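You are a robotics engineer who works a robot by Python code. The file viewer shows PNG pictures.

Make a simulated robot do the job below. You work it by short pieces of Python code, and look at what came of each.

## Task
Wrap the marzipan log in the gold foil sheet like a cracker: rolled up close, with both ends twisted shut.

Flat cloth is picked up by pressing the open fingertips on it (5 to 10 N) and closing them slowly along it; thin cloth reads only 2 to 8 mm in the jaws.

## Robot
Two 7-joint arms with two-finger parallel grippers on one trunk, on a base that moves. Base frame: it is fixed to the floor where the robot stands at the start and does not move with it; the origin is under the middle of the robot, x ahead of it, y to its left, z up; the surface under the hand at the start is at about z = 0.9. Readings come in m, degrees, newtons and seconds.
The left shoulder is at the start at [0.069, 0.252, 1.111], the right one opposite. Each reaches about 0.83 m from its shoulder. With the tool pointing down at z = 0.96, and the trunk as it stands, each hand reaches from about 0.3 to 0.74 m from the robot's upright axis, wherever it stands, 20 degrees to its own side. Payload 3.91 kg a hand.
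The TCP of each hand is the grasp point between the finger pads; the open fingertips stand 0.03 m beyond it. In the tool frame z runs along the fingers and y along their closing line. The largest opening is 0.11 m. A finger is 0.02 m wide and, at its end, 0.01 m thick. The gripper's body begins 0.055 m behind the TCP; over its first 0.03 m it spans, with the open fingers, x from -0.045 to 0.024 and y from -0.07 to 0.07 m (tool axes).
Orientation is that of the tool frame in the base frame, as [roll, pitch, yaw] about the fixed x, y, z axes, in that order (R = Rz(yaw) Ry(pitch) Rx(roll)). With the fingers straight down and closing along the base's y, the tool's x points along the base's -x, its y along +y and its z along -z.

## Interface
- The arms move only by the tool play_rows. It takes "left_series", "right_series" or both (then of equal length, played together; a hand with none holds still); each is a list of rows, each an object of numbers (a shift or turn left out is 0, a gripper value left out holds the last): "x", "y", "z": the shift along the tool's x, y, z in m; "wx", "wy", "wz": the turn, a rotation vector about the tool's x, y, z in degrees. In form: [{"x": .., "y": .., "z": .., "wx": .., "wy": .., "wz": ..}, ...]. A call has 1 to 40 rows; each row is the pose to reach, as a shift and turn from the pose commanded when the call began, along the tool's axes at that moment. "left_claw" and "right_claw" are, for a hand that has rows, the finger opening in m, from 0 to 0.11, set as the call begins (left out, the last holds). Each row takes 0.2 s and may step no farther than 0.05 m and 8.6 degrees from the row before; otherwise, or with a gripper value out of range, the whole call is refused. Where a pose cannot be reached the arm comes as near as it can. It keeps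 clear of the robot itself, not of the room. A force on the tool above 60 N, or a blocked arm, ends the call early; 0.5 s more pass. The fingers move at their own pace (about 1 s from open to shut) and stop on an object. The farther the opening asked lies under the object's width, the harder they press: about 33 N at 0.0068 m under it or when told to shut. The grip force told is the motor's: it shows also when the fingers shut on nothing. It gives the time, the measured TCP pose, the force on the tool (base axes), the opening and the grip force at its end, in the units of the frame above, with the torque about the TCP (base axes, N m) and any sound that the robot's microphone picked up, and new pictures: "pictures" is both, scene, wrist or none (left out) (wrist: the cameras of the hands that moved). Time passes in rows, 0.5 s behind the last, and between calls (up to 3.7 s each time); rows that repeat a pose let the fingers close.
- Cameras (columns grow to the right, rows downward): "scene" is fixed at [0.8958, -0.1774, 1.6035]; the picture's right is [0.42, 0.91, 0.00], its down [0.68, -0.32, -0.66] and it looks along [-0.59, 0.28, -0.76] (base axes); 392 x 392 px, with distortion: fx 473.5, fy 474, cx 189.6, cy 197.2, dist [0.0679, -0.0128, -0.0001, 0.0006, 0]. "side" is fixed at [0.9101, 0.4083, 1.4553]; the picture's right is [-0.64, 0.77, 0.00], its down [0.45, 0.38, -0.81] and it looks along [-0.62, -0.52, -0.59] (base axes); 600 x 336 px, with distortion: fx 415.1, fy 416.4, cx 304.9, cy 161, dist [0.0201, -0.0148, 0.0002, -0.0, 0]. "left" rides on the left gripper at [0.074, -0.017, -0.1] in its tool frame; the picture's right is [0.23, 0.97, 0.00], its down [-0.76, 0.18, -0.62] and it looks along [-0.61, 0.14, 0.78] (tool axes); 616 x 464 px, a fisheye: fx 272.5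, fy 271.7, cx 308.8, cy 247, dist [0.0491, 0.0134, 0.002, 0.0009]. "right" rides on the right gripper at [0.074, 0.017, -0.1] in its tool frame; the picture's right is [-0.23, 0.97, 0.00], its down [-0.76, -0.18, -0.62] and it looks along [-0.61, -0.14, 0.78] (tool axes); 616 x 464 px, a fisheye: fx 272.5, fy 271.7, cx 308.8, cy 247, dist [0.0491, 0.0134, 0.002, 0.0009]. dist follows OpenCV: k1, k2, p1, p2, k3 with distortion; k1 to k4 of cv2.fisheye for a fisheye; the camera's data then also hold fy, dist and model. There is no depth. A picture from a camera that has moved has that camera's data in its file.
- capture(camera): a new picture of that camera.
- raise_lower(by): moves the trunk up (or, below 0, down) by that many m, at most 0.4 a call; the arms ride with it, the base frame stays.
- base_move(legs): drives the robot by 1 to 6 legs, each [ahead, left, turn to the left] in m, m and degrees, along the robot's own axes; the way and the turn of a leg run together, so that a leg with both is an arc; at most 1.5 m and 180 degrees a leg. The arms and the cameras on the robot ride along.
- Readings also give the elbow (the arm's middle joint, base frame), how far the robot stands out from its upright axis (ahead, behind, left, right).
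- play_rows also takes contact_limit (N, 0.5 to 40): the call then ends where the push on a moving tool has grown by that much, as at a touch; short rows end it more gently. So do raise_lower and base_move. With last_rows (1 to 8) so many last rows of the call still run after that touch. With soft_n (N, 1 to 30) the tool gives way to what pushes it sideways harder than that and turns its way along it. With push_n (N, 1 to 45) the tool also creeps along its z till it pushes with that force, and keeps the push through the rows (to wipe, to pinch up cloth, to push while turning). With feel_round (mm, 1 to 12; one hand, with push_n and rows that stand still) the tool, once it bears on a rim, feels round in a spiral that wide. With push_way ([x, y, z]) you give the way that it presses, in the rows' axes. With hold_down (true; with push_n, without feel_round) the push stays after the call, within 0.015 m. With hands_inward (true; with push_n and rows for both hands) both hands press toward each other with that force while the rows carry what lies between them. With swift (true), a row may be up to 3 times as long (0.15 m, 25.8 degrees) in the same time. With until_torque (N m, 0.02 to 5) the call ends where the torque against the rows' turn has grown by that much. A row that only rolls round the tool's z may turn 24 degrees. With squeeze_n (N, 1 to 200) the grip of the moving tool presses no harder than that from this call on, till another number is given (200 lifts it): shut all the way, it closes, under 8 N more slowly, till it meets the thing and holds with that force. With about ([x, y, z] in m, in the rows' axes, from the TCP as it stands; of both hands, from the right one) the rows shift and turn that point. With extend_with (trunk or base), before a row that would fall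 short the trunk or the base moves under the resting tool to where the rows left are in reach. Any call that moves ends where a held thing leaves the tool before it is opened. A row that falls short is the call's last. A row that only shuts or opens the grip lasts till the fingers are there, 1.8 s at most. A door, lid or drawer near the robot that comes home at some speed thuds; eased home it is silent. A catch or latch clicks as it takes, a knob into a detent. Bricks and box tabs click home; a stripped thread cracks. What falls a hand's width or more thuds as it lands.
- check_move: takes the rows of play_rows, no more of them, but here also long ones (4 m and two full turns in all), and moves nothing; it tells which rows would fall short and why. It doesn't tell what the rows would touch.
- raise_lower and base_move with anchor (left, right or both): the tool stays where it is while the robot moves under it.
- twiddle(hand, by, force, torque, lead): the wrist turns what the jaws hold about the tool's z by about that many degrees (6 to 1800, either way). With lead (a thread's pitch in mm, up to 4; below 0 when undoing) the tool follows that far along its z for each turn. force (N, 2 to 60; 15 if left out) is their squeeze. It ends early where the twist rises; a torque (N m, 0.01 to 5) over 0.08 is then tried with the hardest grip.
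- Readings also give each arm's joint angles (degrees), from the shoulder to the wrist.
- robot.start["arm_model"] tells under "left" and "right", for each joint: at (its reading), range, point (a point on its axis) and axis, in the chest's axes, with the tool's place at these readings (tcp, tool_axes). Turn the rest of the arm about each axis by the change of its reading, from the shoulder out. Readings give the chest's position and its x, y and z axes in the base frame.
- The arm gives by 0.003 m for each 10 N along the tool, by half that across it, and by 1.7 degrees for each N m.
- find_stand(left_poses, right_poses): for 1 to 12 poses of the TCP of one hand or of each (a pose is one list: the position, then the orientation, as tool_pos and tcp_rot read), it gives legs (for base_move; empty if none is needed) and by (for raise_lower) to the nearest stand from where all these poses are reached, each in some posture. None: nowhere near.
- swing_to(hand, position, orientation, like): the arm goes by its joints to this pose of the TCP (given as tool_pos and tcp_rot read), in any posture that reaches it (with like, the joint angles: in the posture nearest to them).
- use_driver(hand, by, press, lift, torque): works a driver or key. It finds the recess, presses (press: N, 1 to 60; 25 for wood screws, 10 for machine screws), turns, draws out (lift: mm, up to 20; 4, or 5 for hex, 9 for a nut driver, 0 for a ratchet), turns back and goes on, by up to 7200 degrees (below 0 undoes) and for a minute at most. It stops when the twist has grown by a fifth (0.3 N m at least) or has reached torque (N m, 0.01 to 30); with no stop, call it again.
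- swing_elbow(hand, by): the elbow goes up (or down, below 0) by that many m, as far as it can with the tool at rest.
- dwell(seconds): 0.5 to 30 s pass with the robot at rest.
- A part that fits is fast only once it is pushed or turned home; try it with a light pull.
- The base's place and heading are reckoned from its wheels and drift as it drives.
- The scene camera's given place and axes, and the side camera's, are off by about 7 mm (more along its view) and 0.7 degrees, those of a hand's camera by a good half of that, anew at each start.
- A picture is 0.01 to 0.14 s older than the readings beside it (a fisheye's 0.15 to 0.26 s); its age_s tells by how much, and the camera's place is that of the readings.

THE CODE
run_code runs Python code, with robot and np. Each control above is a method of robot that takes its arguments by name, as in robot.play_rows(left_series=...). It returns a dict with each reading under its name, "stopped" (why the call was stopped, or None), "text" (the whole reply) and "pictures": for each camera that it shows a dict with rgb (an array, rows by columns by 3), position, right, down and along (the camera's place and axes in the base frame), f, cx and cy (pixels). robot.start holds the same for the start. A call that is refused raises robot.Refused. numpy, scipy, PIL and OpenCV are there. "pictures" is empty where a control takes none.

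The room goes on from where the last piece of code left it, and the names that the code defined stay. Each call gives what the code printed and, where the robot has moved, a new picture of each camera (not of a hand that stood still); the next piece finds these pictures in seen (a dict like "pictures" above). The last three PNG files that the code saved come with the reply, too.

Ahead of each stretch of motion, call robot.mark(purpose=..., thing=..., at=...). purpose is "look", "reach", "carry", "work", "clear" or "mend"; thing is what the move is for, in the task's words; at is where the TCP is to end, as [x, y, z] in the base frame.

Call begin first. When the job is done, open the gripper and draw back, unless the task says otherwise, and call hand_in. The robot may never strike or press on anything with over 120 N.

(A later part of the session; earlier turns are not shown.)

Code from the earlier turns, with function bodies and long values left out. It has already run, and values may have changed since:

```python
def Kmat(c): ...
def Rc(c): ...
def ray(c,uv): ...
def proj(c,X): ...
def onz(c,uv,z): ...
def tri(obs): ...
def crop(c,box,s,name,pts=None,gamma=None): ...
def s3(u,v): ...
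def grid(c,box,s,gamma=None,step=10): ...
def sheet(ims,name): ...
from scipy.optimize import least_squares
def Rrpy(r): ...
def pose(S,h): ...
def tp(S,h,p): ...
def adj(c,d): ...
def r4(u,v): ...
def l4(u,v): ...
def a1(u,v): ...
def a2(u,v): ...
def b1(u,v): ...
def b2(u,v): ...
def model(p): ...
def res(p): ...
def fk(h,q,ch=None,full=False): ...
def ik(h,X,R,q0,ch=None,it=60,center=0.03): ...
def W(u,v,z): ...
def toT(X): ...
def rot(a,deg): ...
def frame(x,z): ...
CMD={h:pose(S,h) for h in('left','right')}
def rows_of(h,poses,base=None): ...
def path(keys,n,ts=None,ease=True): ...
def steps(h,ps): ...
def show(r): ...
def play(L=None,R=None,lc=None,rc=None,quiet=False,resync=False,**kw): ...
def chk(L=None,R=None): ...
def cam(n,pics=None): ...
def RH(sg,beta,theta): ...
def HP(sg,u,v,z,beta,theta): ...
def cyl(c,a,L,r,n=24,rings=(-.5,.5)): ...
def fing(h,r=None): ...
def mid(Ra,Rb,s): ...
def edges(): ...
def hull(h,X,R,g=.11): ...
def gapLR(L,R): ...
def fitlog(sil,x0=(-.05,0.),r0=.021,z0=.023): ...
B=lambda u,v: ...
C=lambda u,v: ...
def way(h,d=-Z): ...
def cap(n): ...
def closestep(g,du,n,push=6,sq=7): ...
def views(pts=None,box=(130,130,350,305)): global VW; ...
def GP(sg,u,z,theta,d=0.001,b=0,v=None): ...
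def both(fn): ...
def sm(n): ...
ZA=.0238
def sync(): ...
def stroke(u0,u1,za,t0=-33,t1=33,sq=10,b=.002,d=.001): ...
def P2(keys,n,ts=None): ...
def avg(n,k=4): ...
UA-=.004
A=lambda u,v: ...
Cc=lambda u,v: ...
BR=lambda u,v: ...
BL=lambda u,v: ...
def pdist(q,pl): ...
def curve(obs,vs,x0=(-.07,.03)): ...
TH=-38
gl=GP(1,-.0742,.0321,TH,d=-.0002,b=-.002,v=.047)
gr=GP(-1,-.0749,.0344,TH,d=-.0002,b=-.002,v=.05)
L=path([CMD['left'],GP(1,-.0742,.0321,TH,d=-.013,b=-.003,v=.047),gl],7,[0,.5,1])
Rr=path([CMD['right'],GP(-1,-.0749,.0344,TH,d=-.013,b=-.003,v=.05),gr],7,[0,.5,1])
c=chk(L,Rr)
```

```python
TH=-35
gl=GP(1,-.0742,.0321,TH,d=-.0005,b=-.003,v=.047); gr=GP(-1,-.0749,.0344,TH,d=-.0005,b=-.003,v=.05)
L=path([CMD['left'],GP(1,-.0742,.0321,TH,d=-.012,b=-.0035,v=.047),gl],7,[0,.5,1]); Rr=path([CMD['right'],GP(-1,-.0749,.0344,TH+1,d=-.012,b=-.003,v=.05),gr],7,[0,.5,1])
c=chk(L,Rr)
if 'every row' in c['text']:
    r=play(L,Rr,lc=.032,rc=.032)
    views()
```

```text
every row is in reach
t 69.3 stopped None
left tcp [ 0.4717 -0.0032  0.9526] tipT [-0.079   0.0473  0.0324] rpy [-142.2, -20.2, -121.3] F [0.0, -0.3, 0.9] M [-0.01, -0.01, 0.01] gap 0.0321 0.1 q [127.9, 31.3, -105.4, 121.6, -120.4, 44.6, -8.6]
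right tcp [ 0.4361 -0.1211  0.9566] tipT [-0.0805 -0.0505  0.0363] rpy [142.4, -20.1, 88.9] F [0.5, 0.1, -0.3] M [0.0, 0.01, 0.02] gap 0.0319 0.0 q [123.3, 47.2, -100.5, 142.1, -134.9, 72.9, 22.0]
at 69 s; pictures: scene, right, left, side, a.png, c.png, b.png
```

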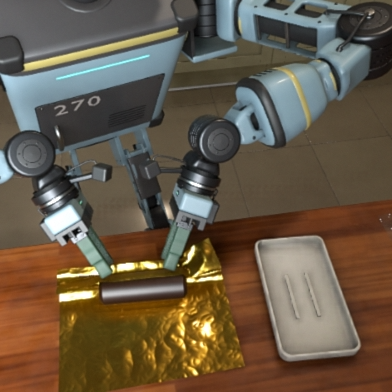

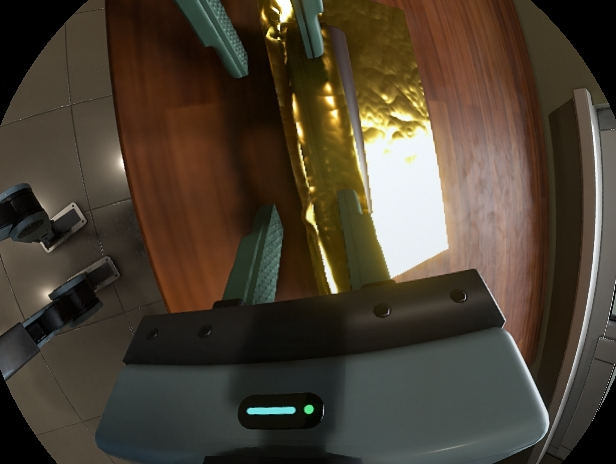

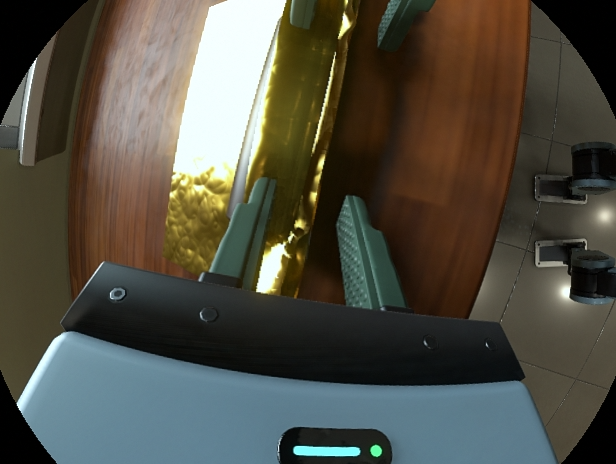

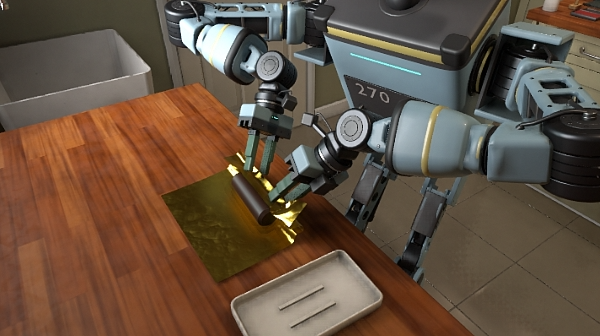

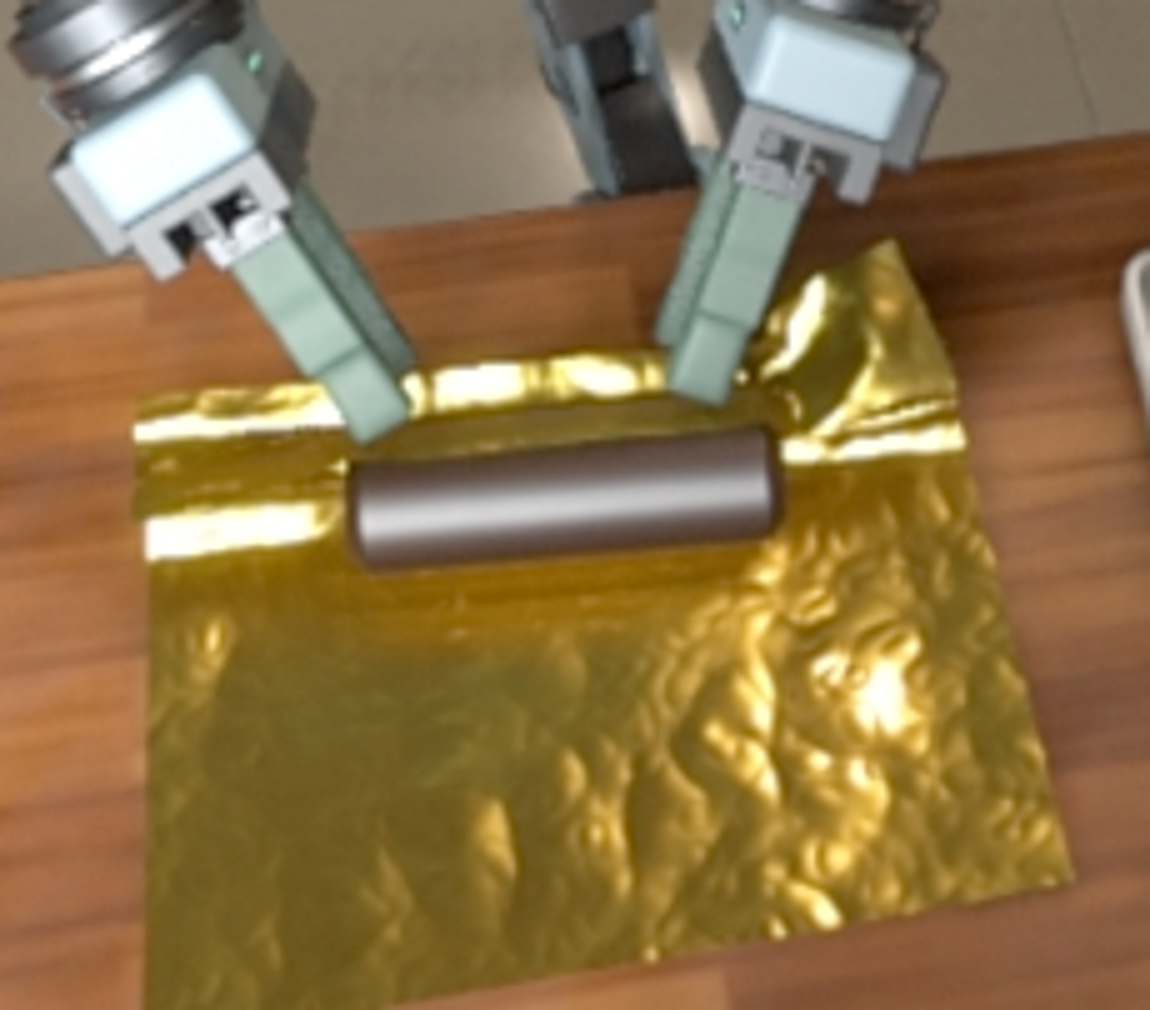

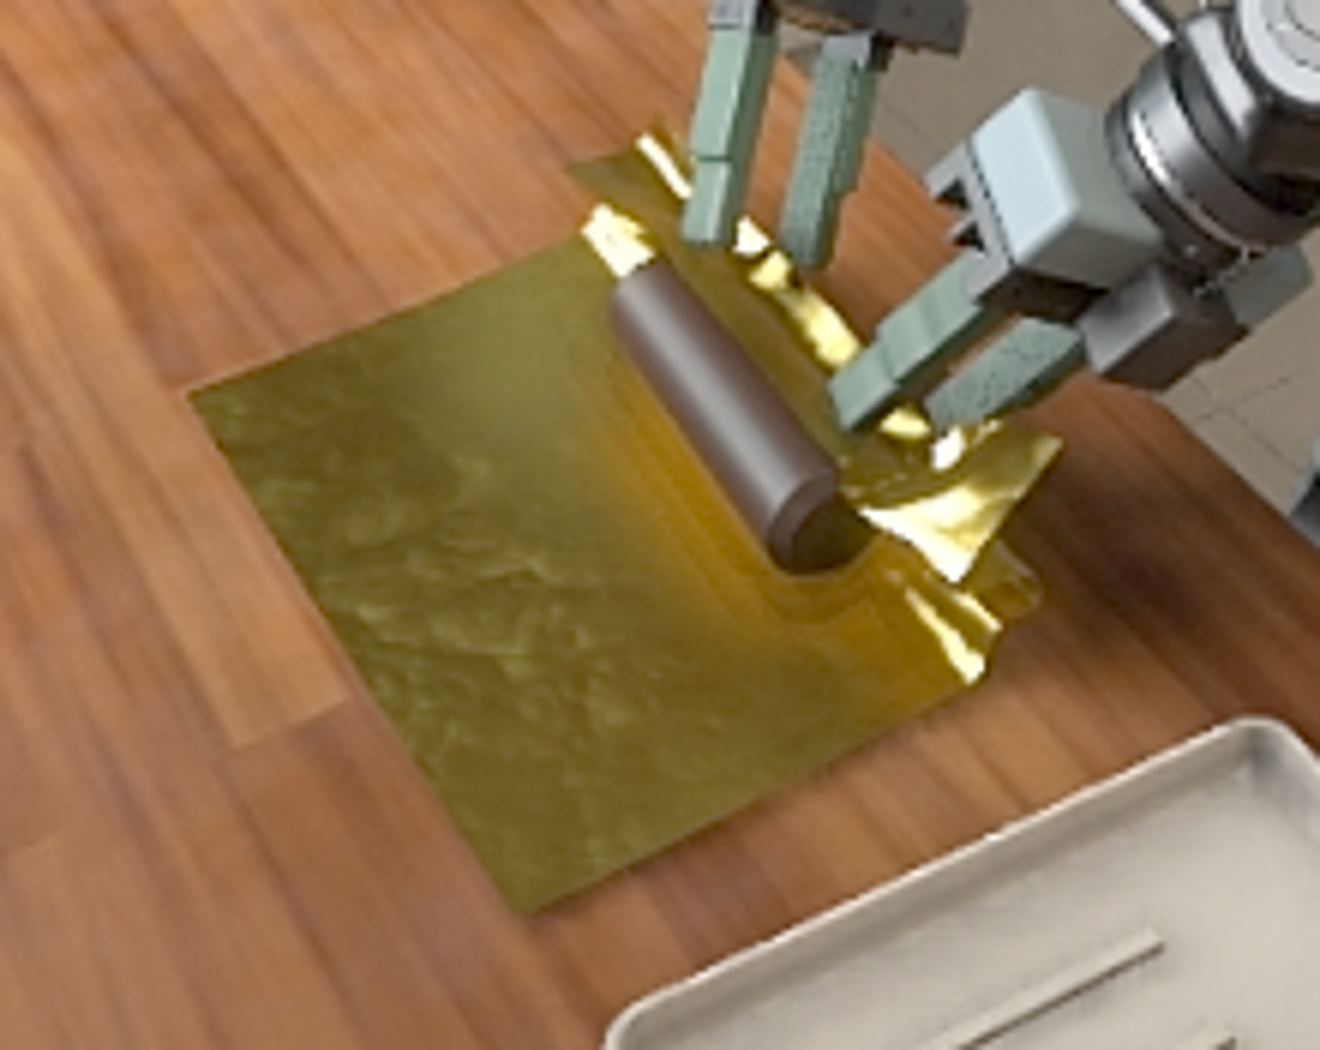

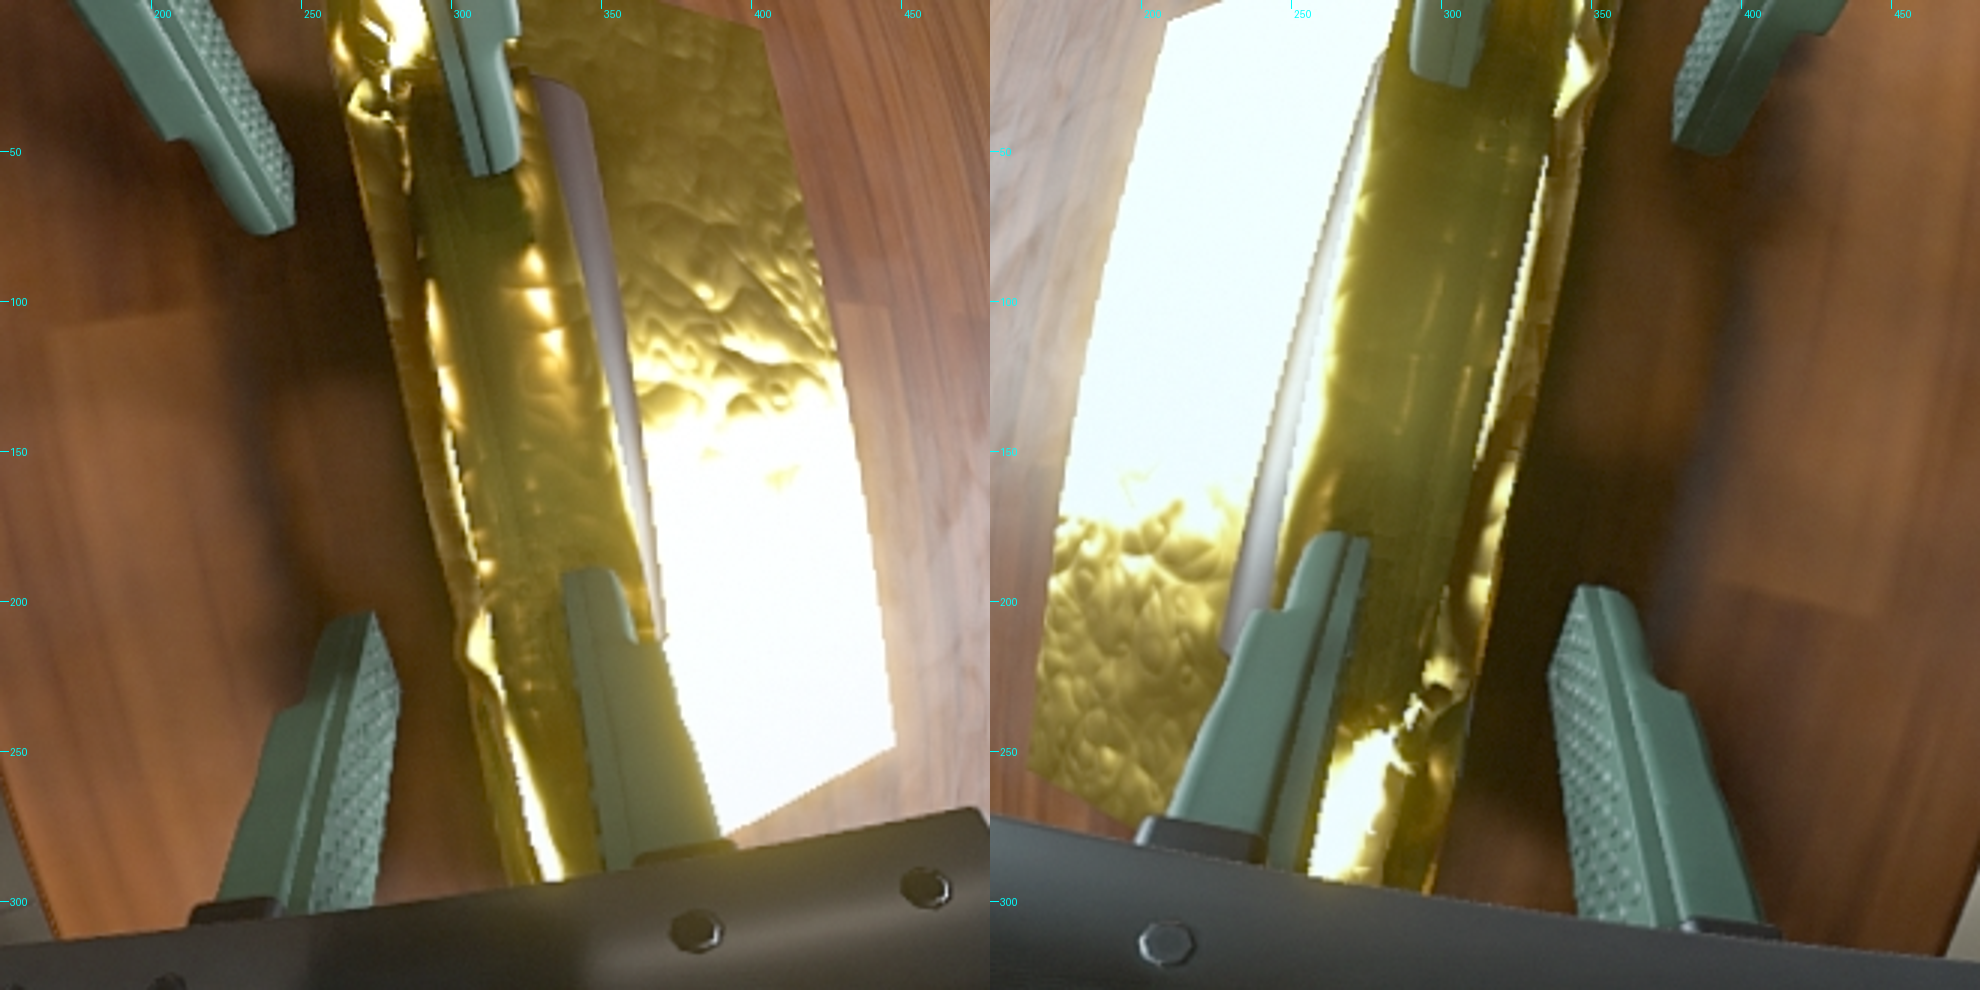

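```python
gl=GP(1,-.0742,.0321,TH,d=.0015,b=-.001,v=.047); gr=GP(-1,-.0749,.0344,TH,d=.002,b=-.001,v=.05)
r=play([gl]*5,[gr]*5,lc=0,rc=0,squeeze_n=15)
views()
```

```text
t 70.8 stopped None
left tcp [ 0.4731 -0.0051  0.9529] tipT [-0.0771  0.0459  0.0327] rpy [-142.1, -20.2, -121.2] F [0.1, -0.2, 0.2] M [0.03, -0.03, -0.04] gap 0.0017 5.4 q [127.8, 31.0, -105.4, 121.0, -120.0, 44.5, -9.0]
right tcp [ 0.4397 -0.1214  0.9553] tipT [-0.077  -0.0497  0.0349] rpy [142.5, -20.1, 89.0] F [0.0, 0.4, 0.2] M [0.01, 0.0, -0.01] gap 0.0017 6.1 q [123.1, 47.7, -100.5, 141.6, -134.9, 72.0, 21.2]
at 71 s; pictures: scene, right, left, side, a.png, c.png, b.png
```

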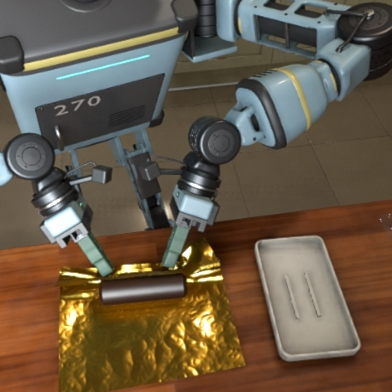

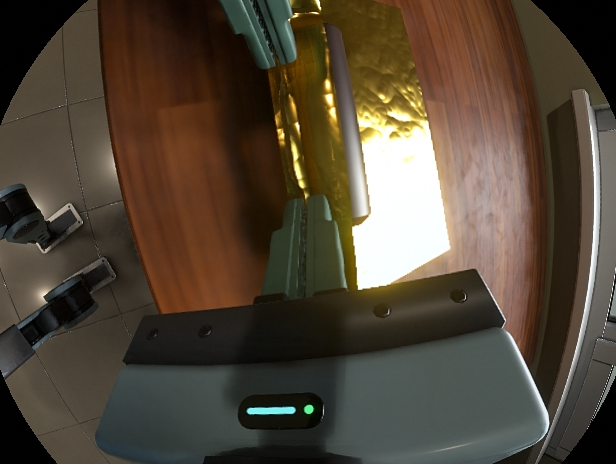

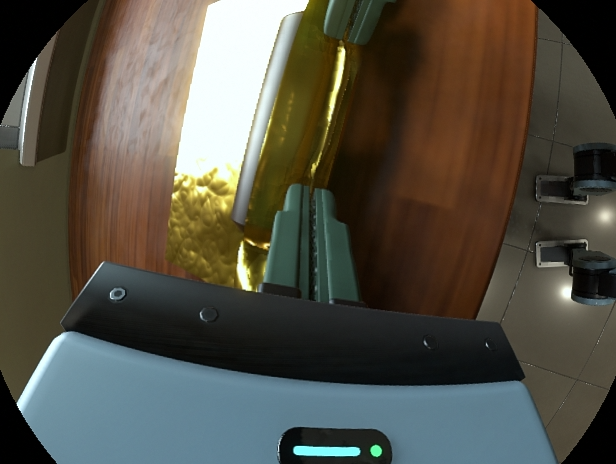

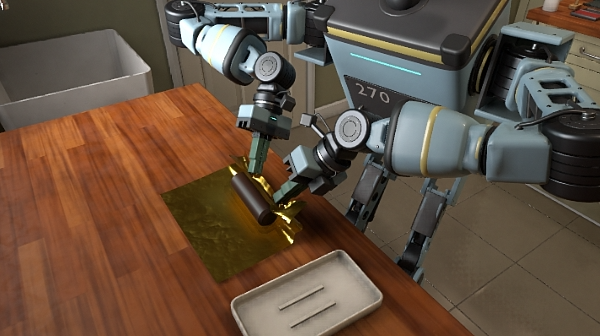

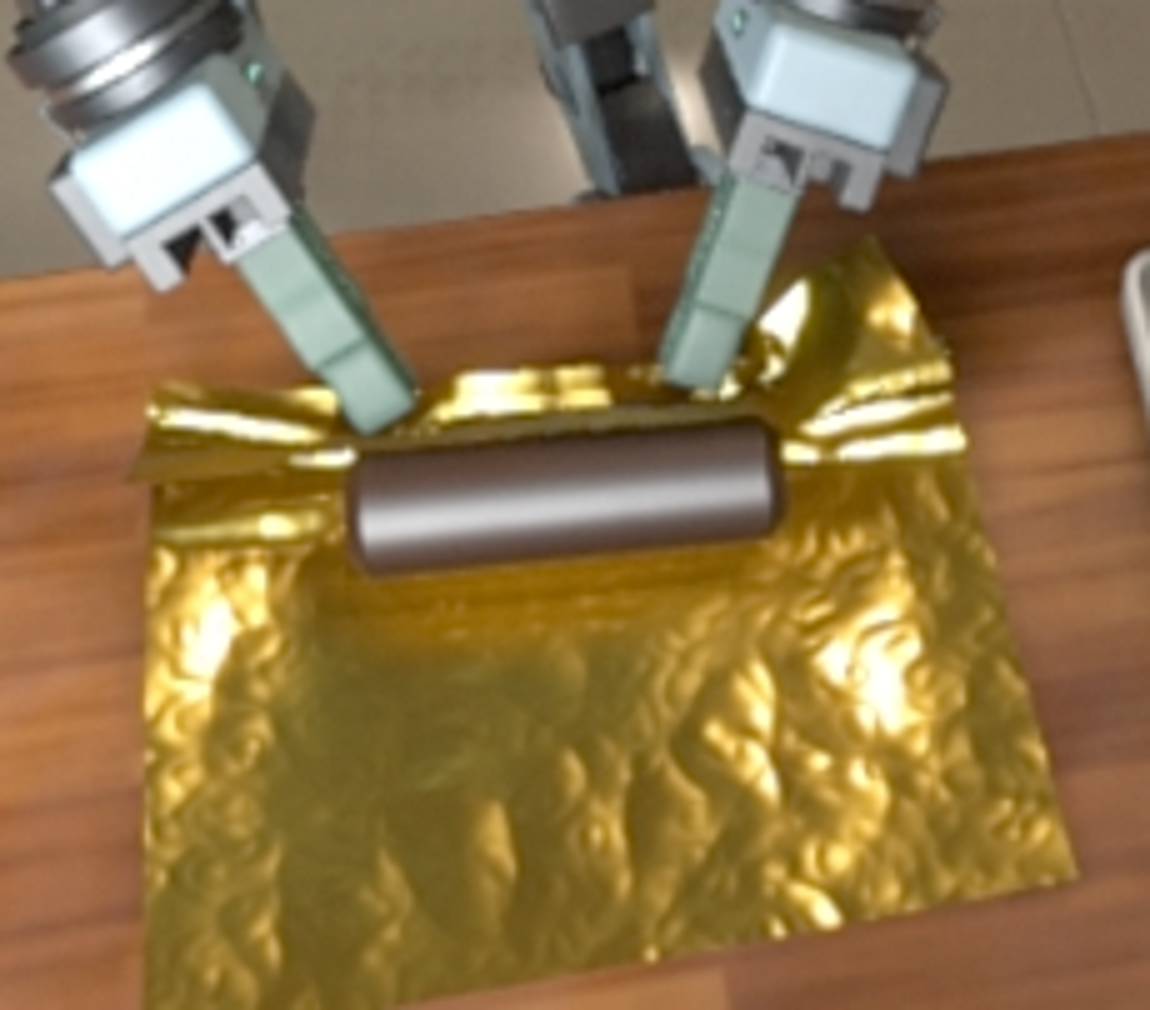

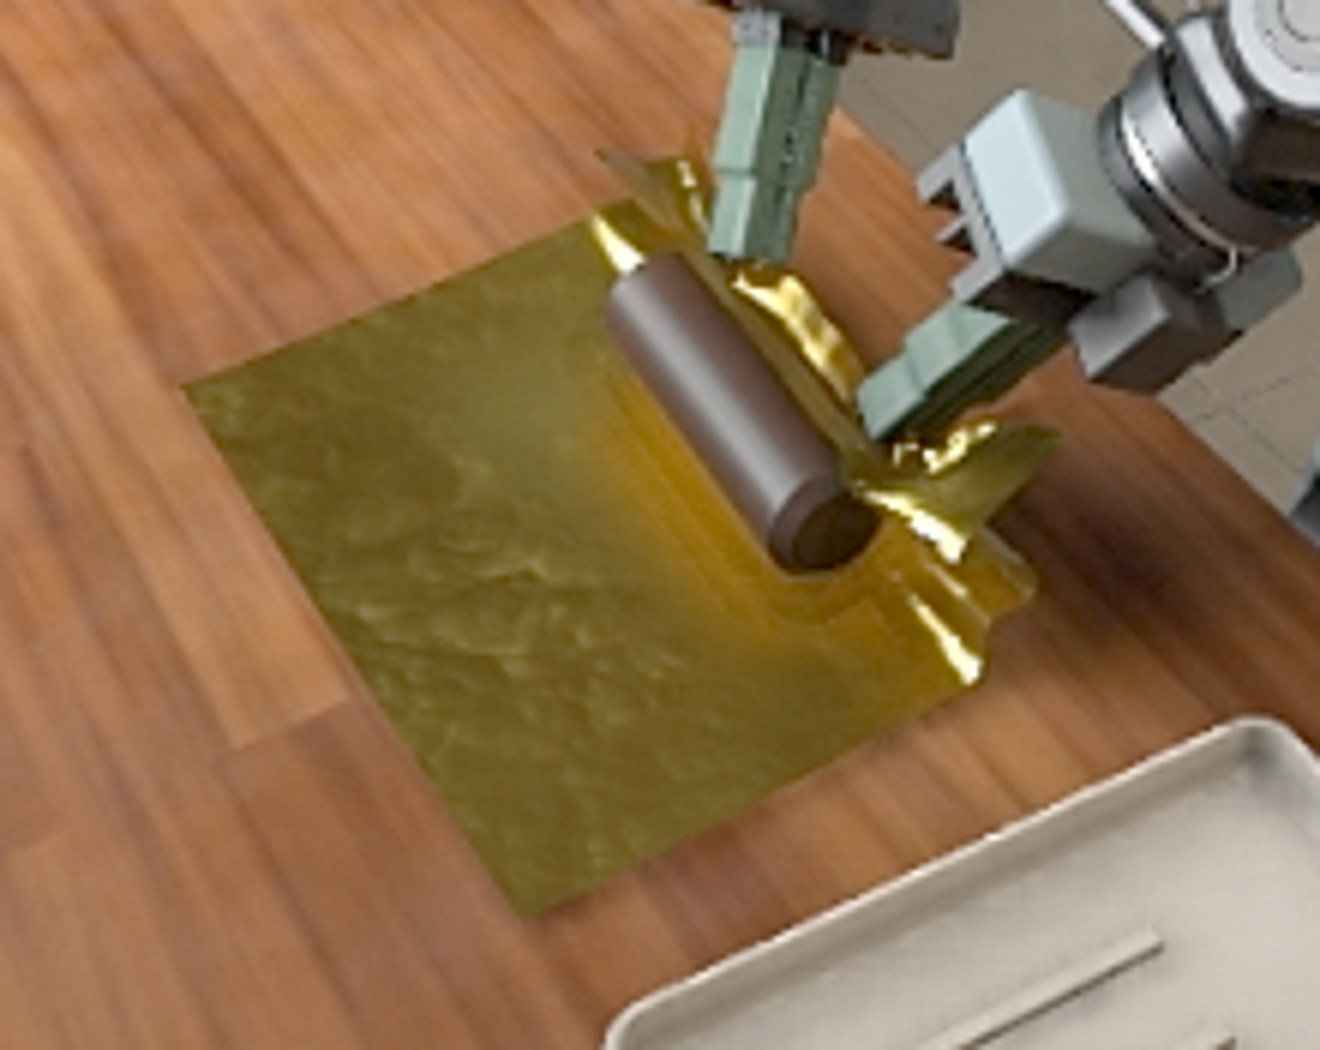

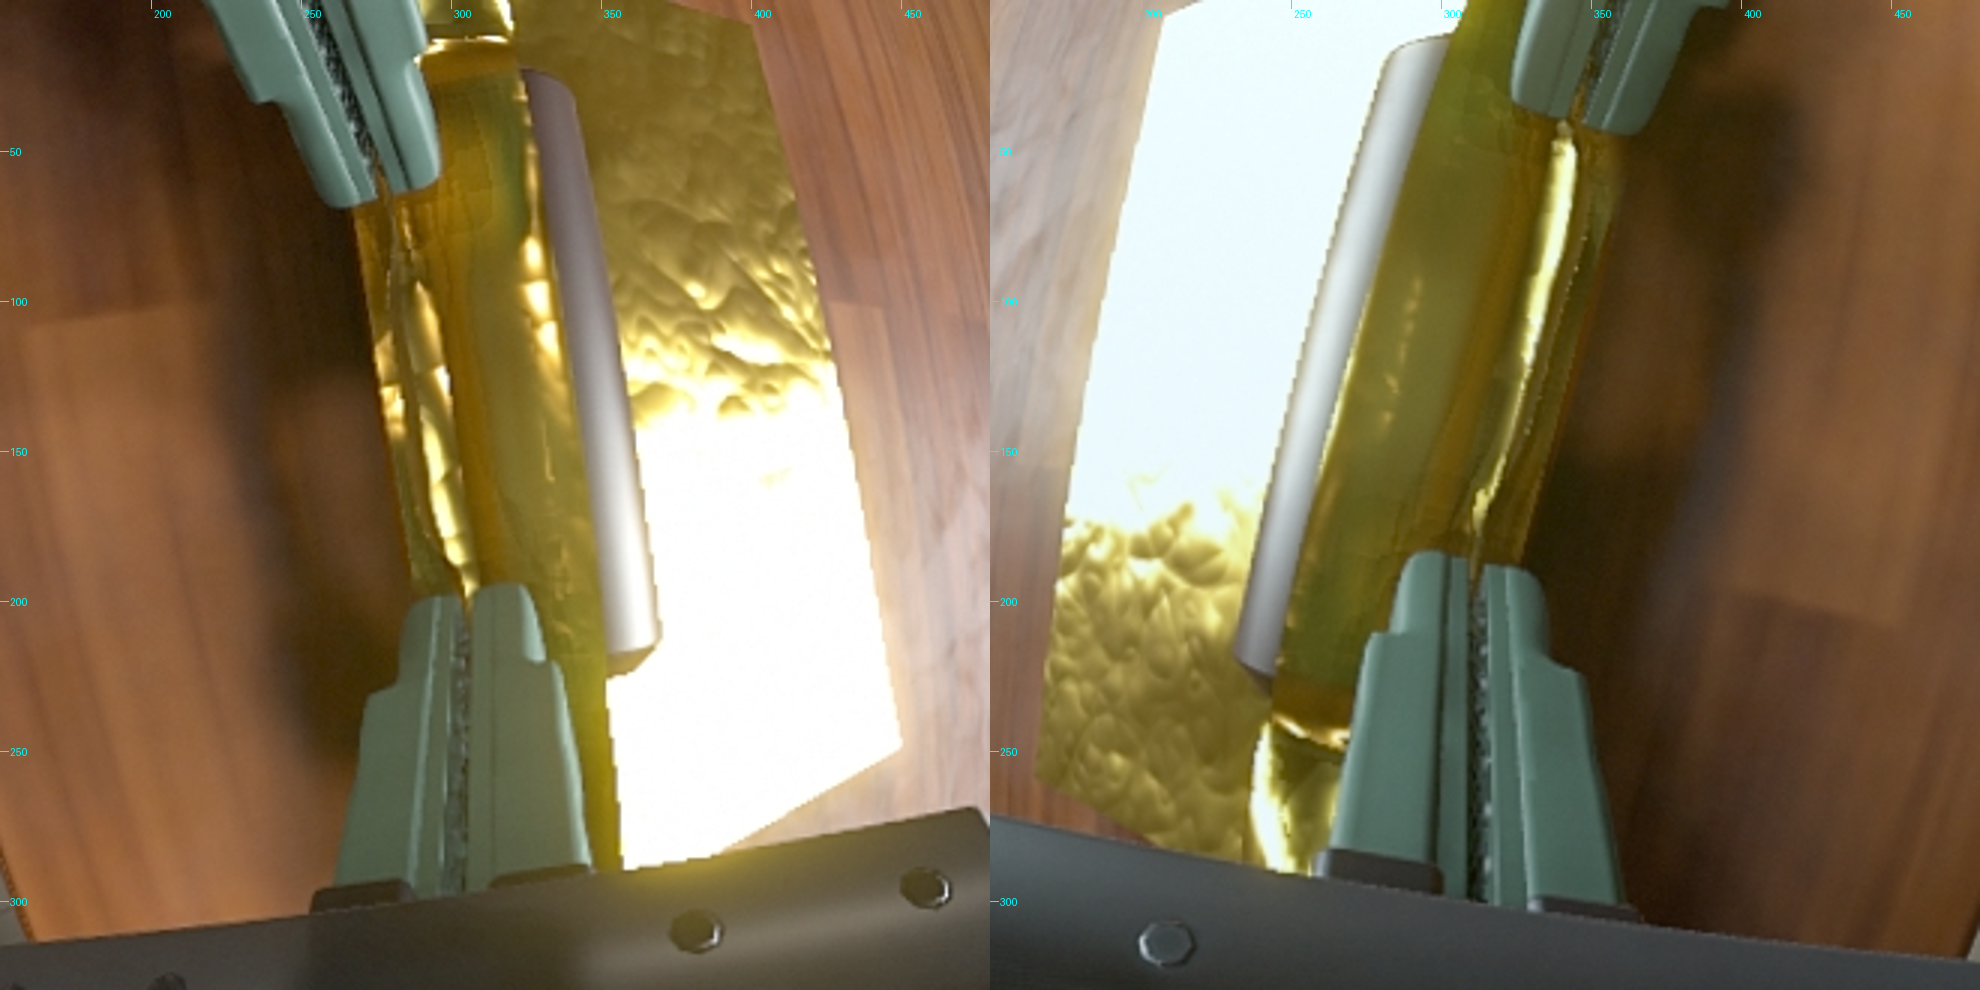

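```python
def PP(sg,u,z,theta): return GP(sg,u,z,theta,d=.001,b=0,v=.0465 if sg>0 else .05)
def P3(keys,n,ts=None): return [path([CMD[h]]+[PP(sg,*k) for k in keys],n,ts) for h,sg in(('left',1),('right',-1))]
robot.mark(purpose='work',thing='foil flap',at=[float(x) for x in PP(1,-.095,.101,-10)[0]])
L,Rr=P3([(-.086,.06,-25),(-.095,.101,-10)],13,[0,.42,1])
c=chk(L,Rr)
if 'every row' in c['text']:
    r=play(L,Rr)
    views(box=(130,100,360,300))
```

```text
every row is in reach
t 74.1 stopped None
left tcp [ 0.4661 -0.0038  1.0277] tipT [-0.095   0.0451  0.103 ] rpy [-168.7, -24.9, -110.9] F [-0.1, 0.3, -0.4] M [-0.02, 0.02, 0.0] gap 0.0016 16.8 q [135.6, 26.9, -97.8, 106.0, -70.7, 59.2, -32.2]
right tcp [ 0.4323 -0.1199  1.0284] tipT [-0.0954 -0.0502  0.1037] rpy [169.2, -24.9, 78.4] F [0.8, 0.2, 0.7] M [0.0, -0.04, -0.02] gap 0.0017 16.9 q [132.4, 49.8, -90.3, 129.3, -88.5, 68.2, 5.9]
at 74 s; pictures: scene, right, left, side, a.png, c.png, b.png
```

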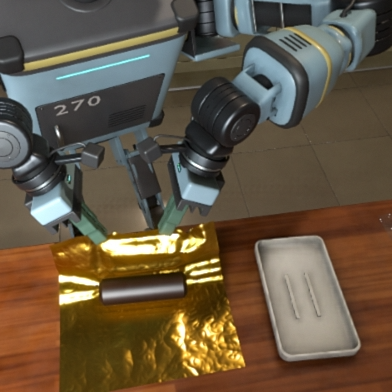

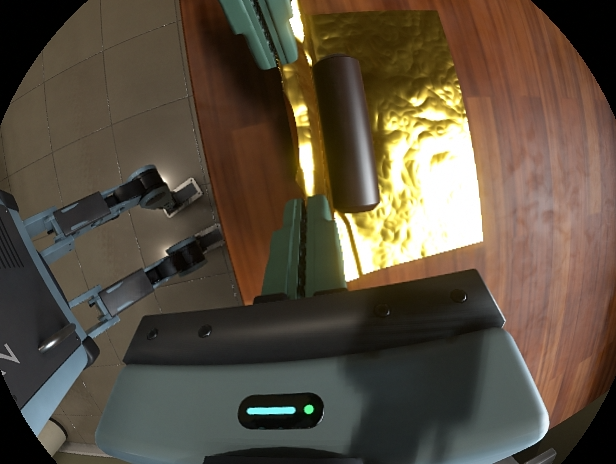

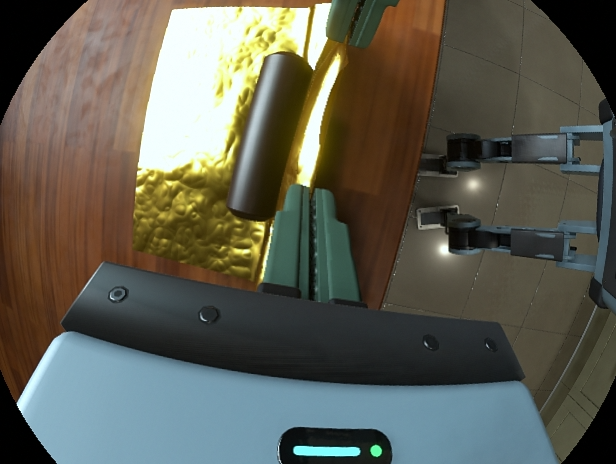

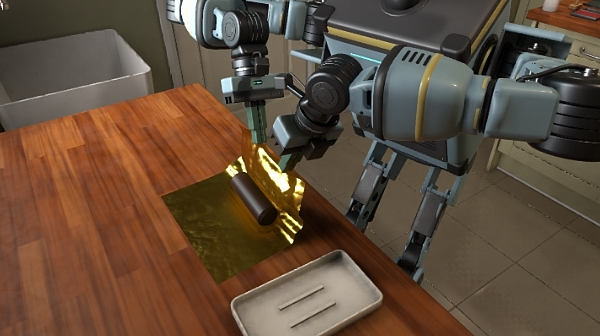

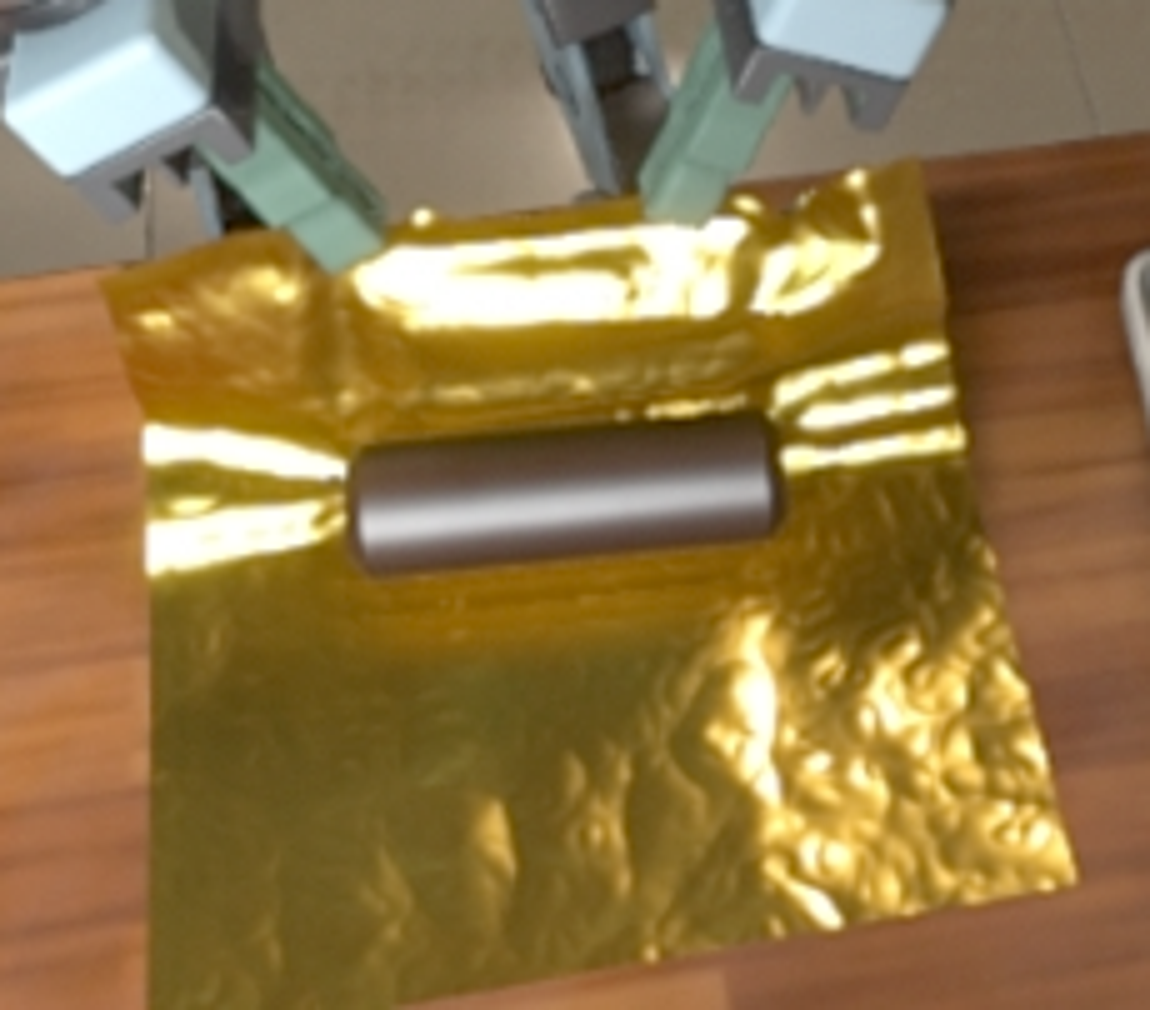

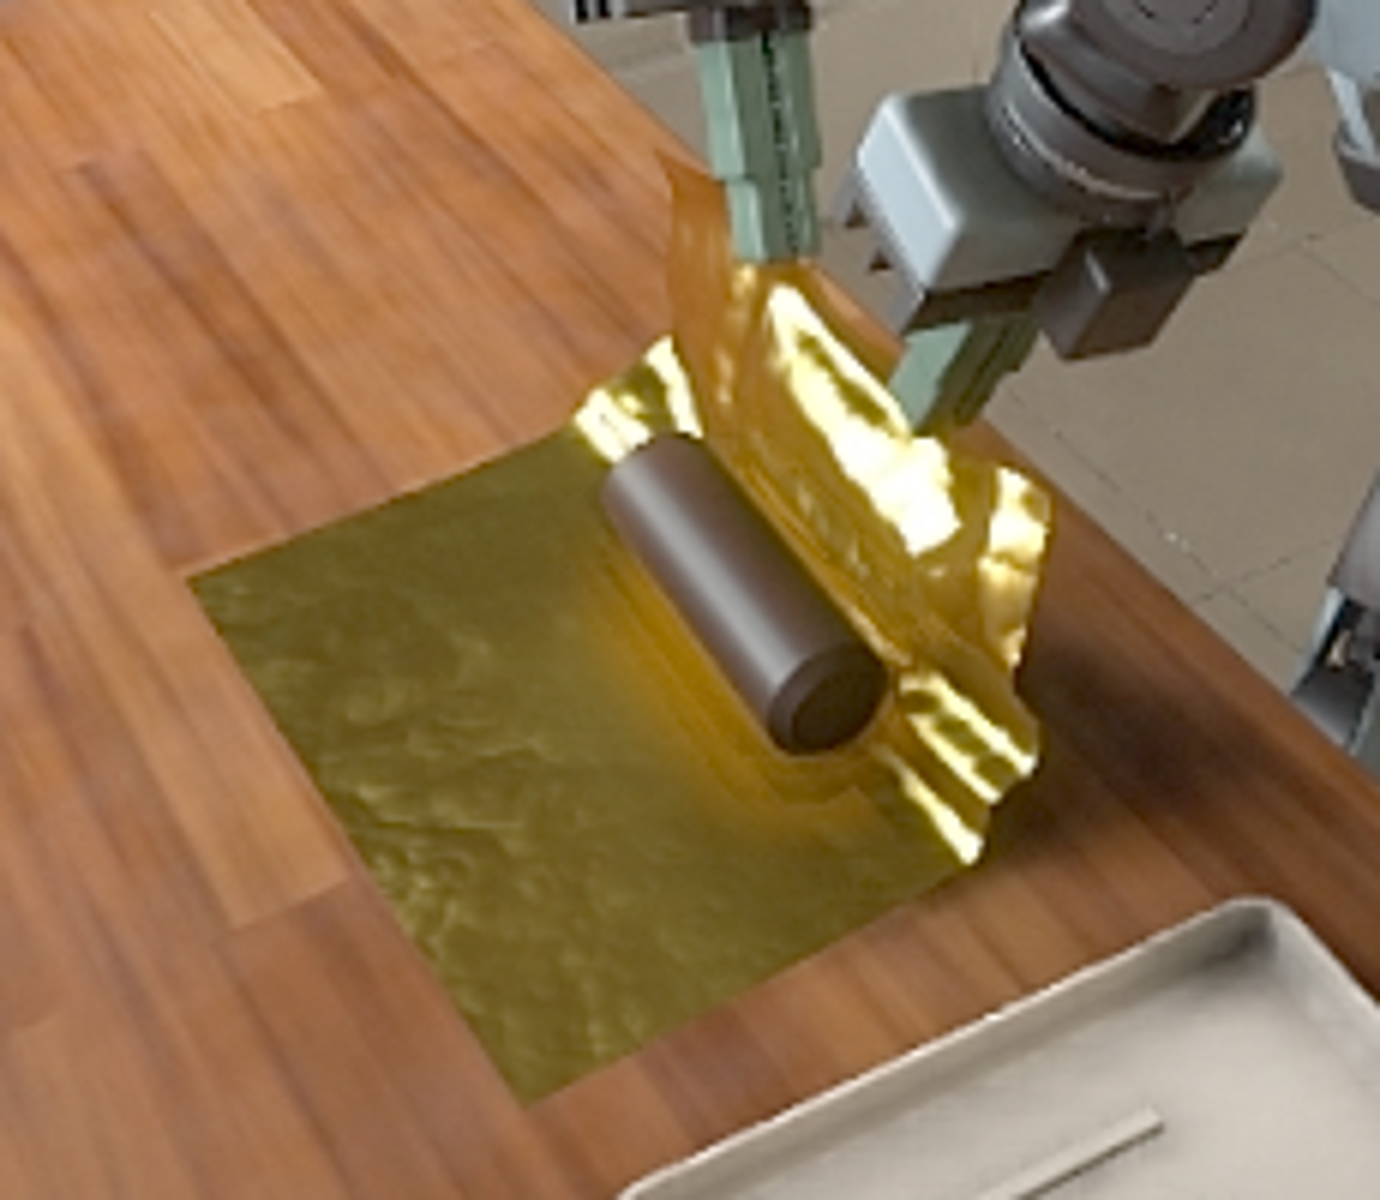

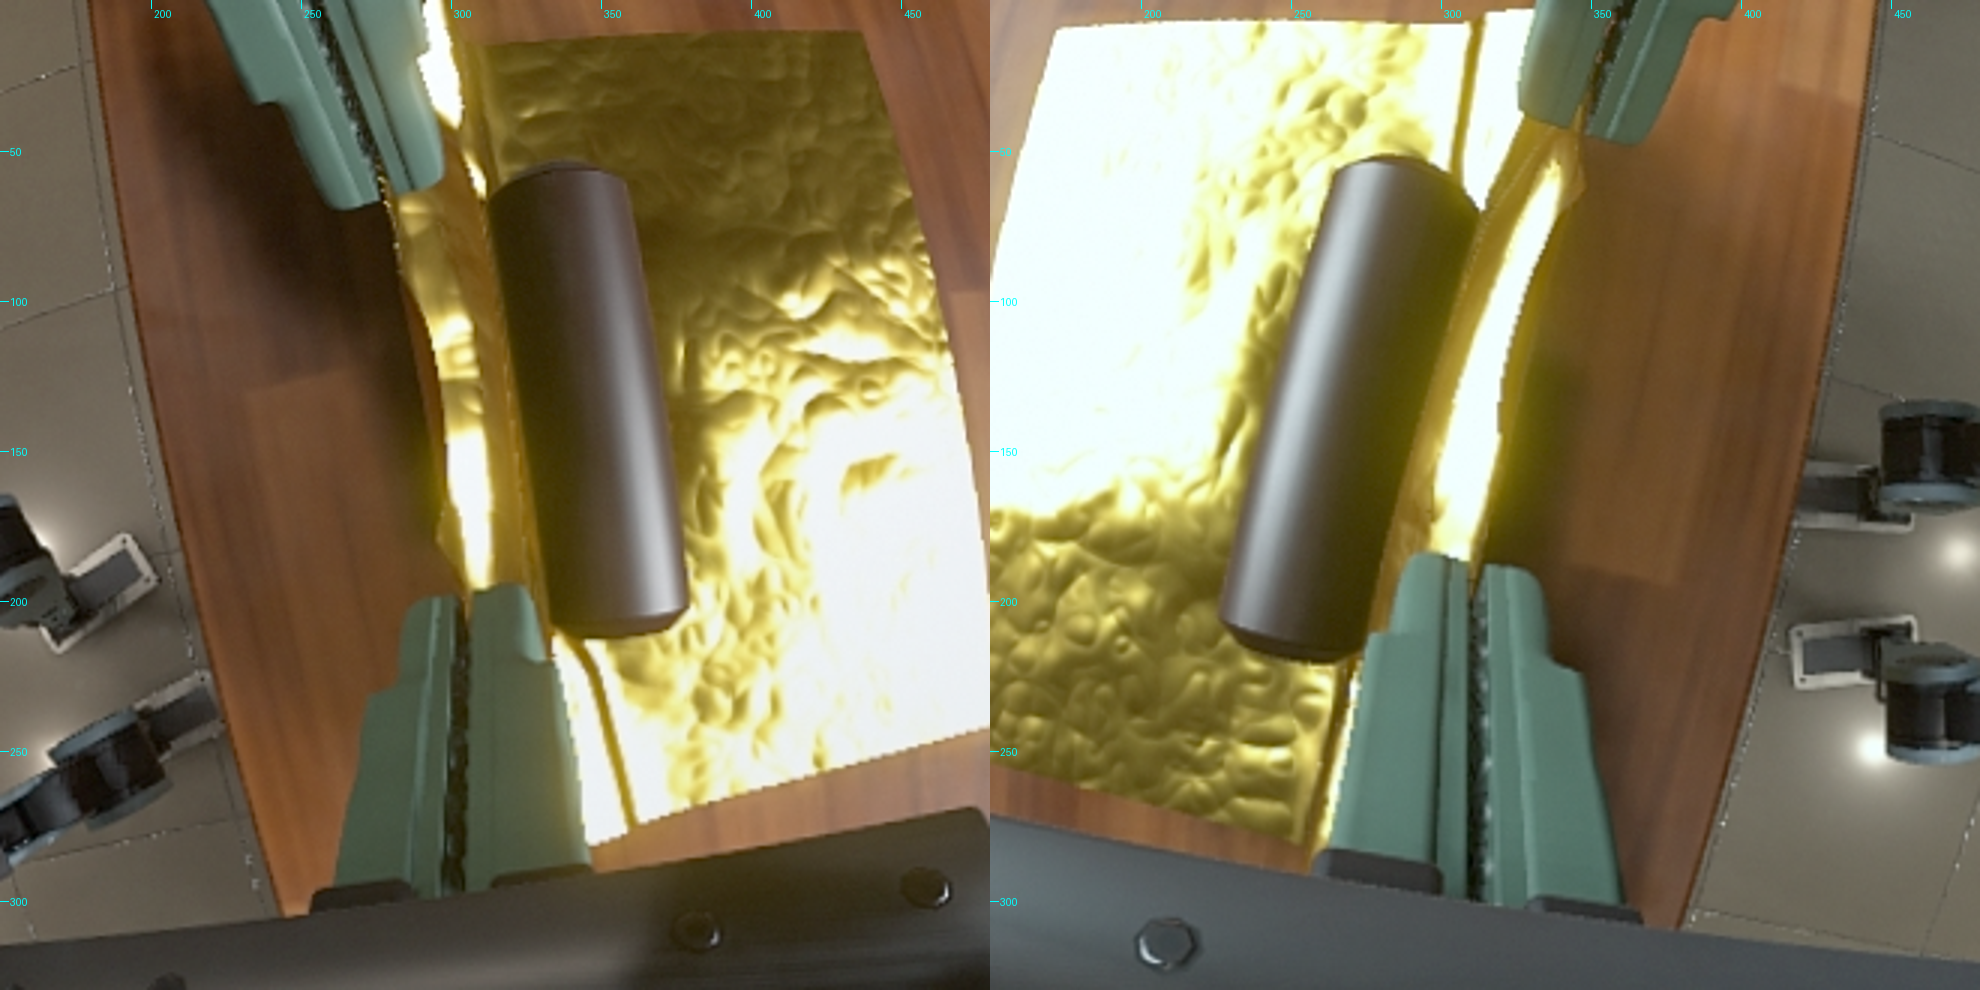

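```python
print(fitlog([(VW['right'],BR(628,190)),(VW['right'],BR(688,600)),(VW['right'],BR(489,215)),(VW['right'],BR(553,615))]))
print(fitlog([(VW['left'],BL(1330,178)),(VW['left'],BL(1219,615)),(VW['left'],BL(1478,215)),(VW['left'],BL(1385,570))]))
keys=[(-.055,.109,0),(-.012,.090,9),(.008,.055,17),(.003,.028,23),(-.007,.0135,26),(-.0115,.0105,26)]
L,Rr=P3(keys,26,[0,.2,.43,.64,.8,.93,1]); print(steps('left',L))
c=chk(L,Rr)
if 'every row' in c['text']:
    robot.mark(purpose='work',thing='foil flap',at=[float(x) for x in L[-1][0]])
    r=play(L,Rr)
    views()
```

```text
(np.float64(-0.045169573719371935), np.float64(3.2950081341096724), array([-0.1, -0.9, -0.1, -0.8]))
(np.float64(-0.04632189407446352), np.float64(2.5586922747080694), array([0.4, 0.5, 0.3, 0.5]))
(np.float64(0.011668074339181034), np.float64(1.967455621301767))
every row is in reach
t 79.9 stopped None
left tcp [ 0.5654 -0.0321  0.9357] tipT [-0.0084  0.0456  0.0132] rpy [151.9, -22.4, -94.7] F [-0.8, -0.2, 0.5] M [-0.03, 0.0, 0.01] gap 0.0016 16.6 q [117.1, -7.4, -96.4, 28.2, -52.4, 100.1, -63.0]
right tcp [ 0.5293 -0.1502  0.934 ] tipT [-0.0104 -0.0524  0.0116] rpy [-151.5, -22.5, 62.1] F [0.5, -0.5, 0.9] M [0.04, 0.01, -0.01] gap 0.0017 17.2 q [114.6, 40.1, -89.4, 84.9, -58.1, 77.9, -27.4]
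at 80 s; pictures: scene, right, left, side, a.png, c.png, b.png
```

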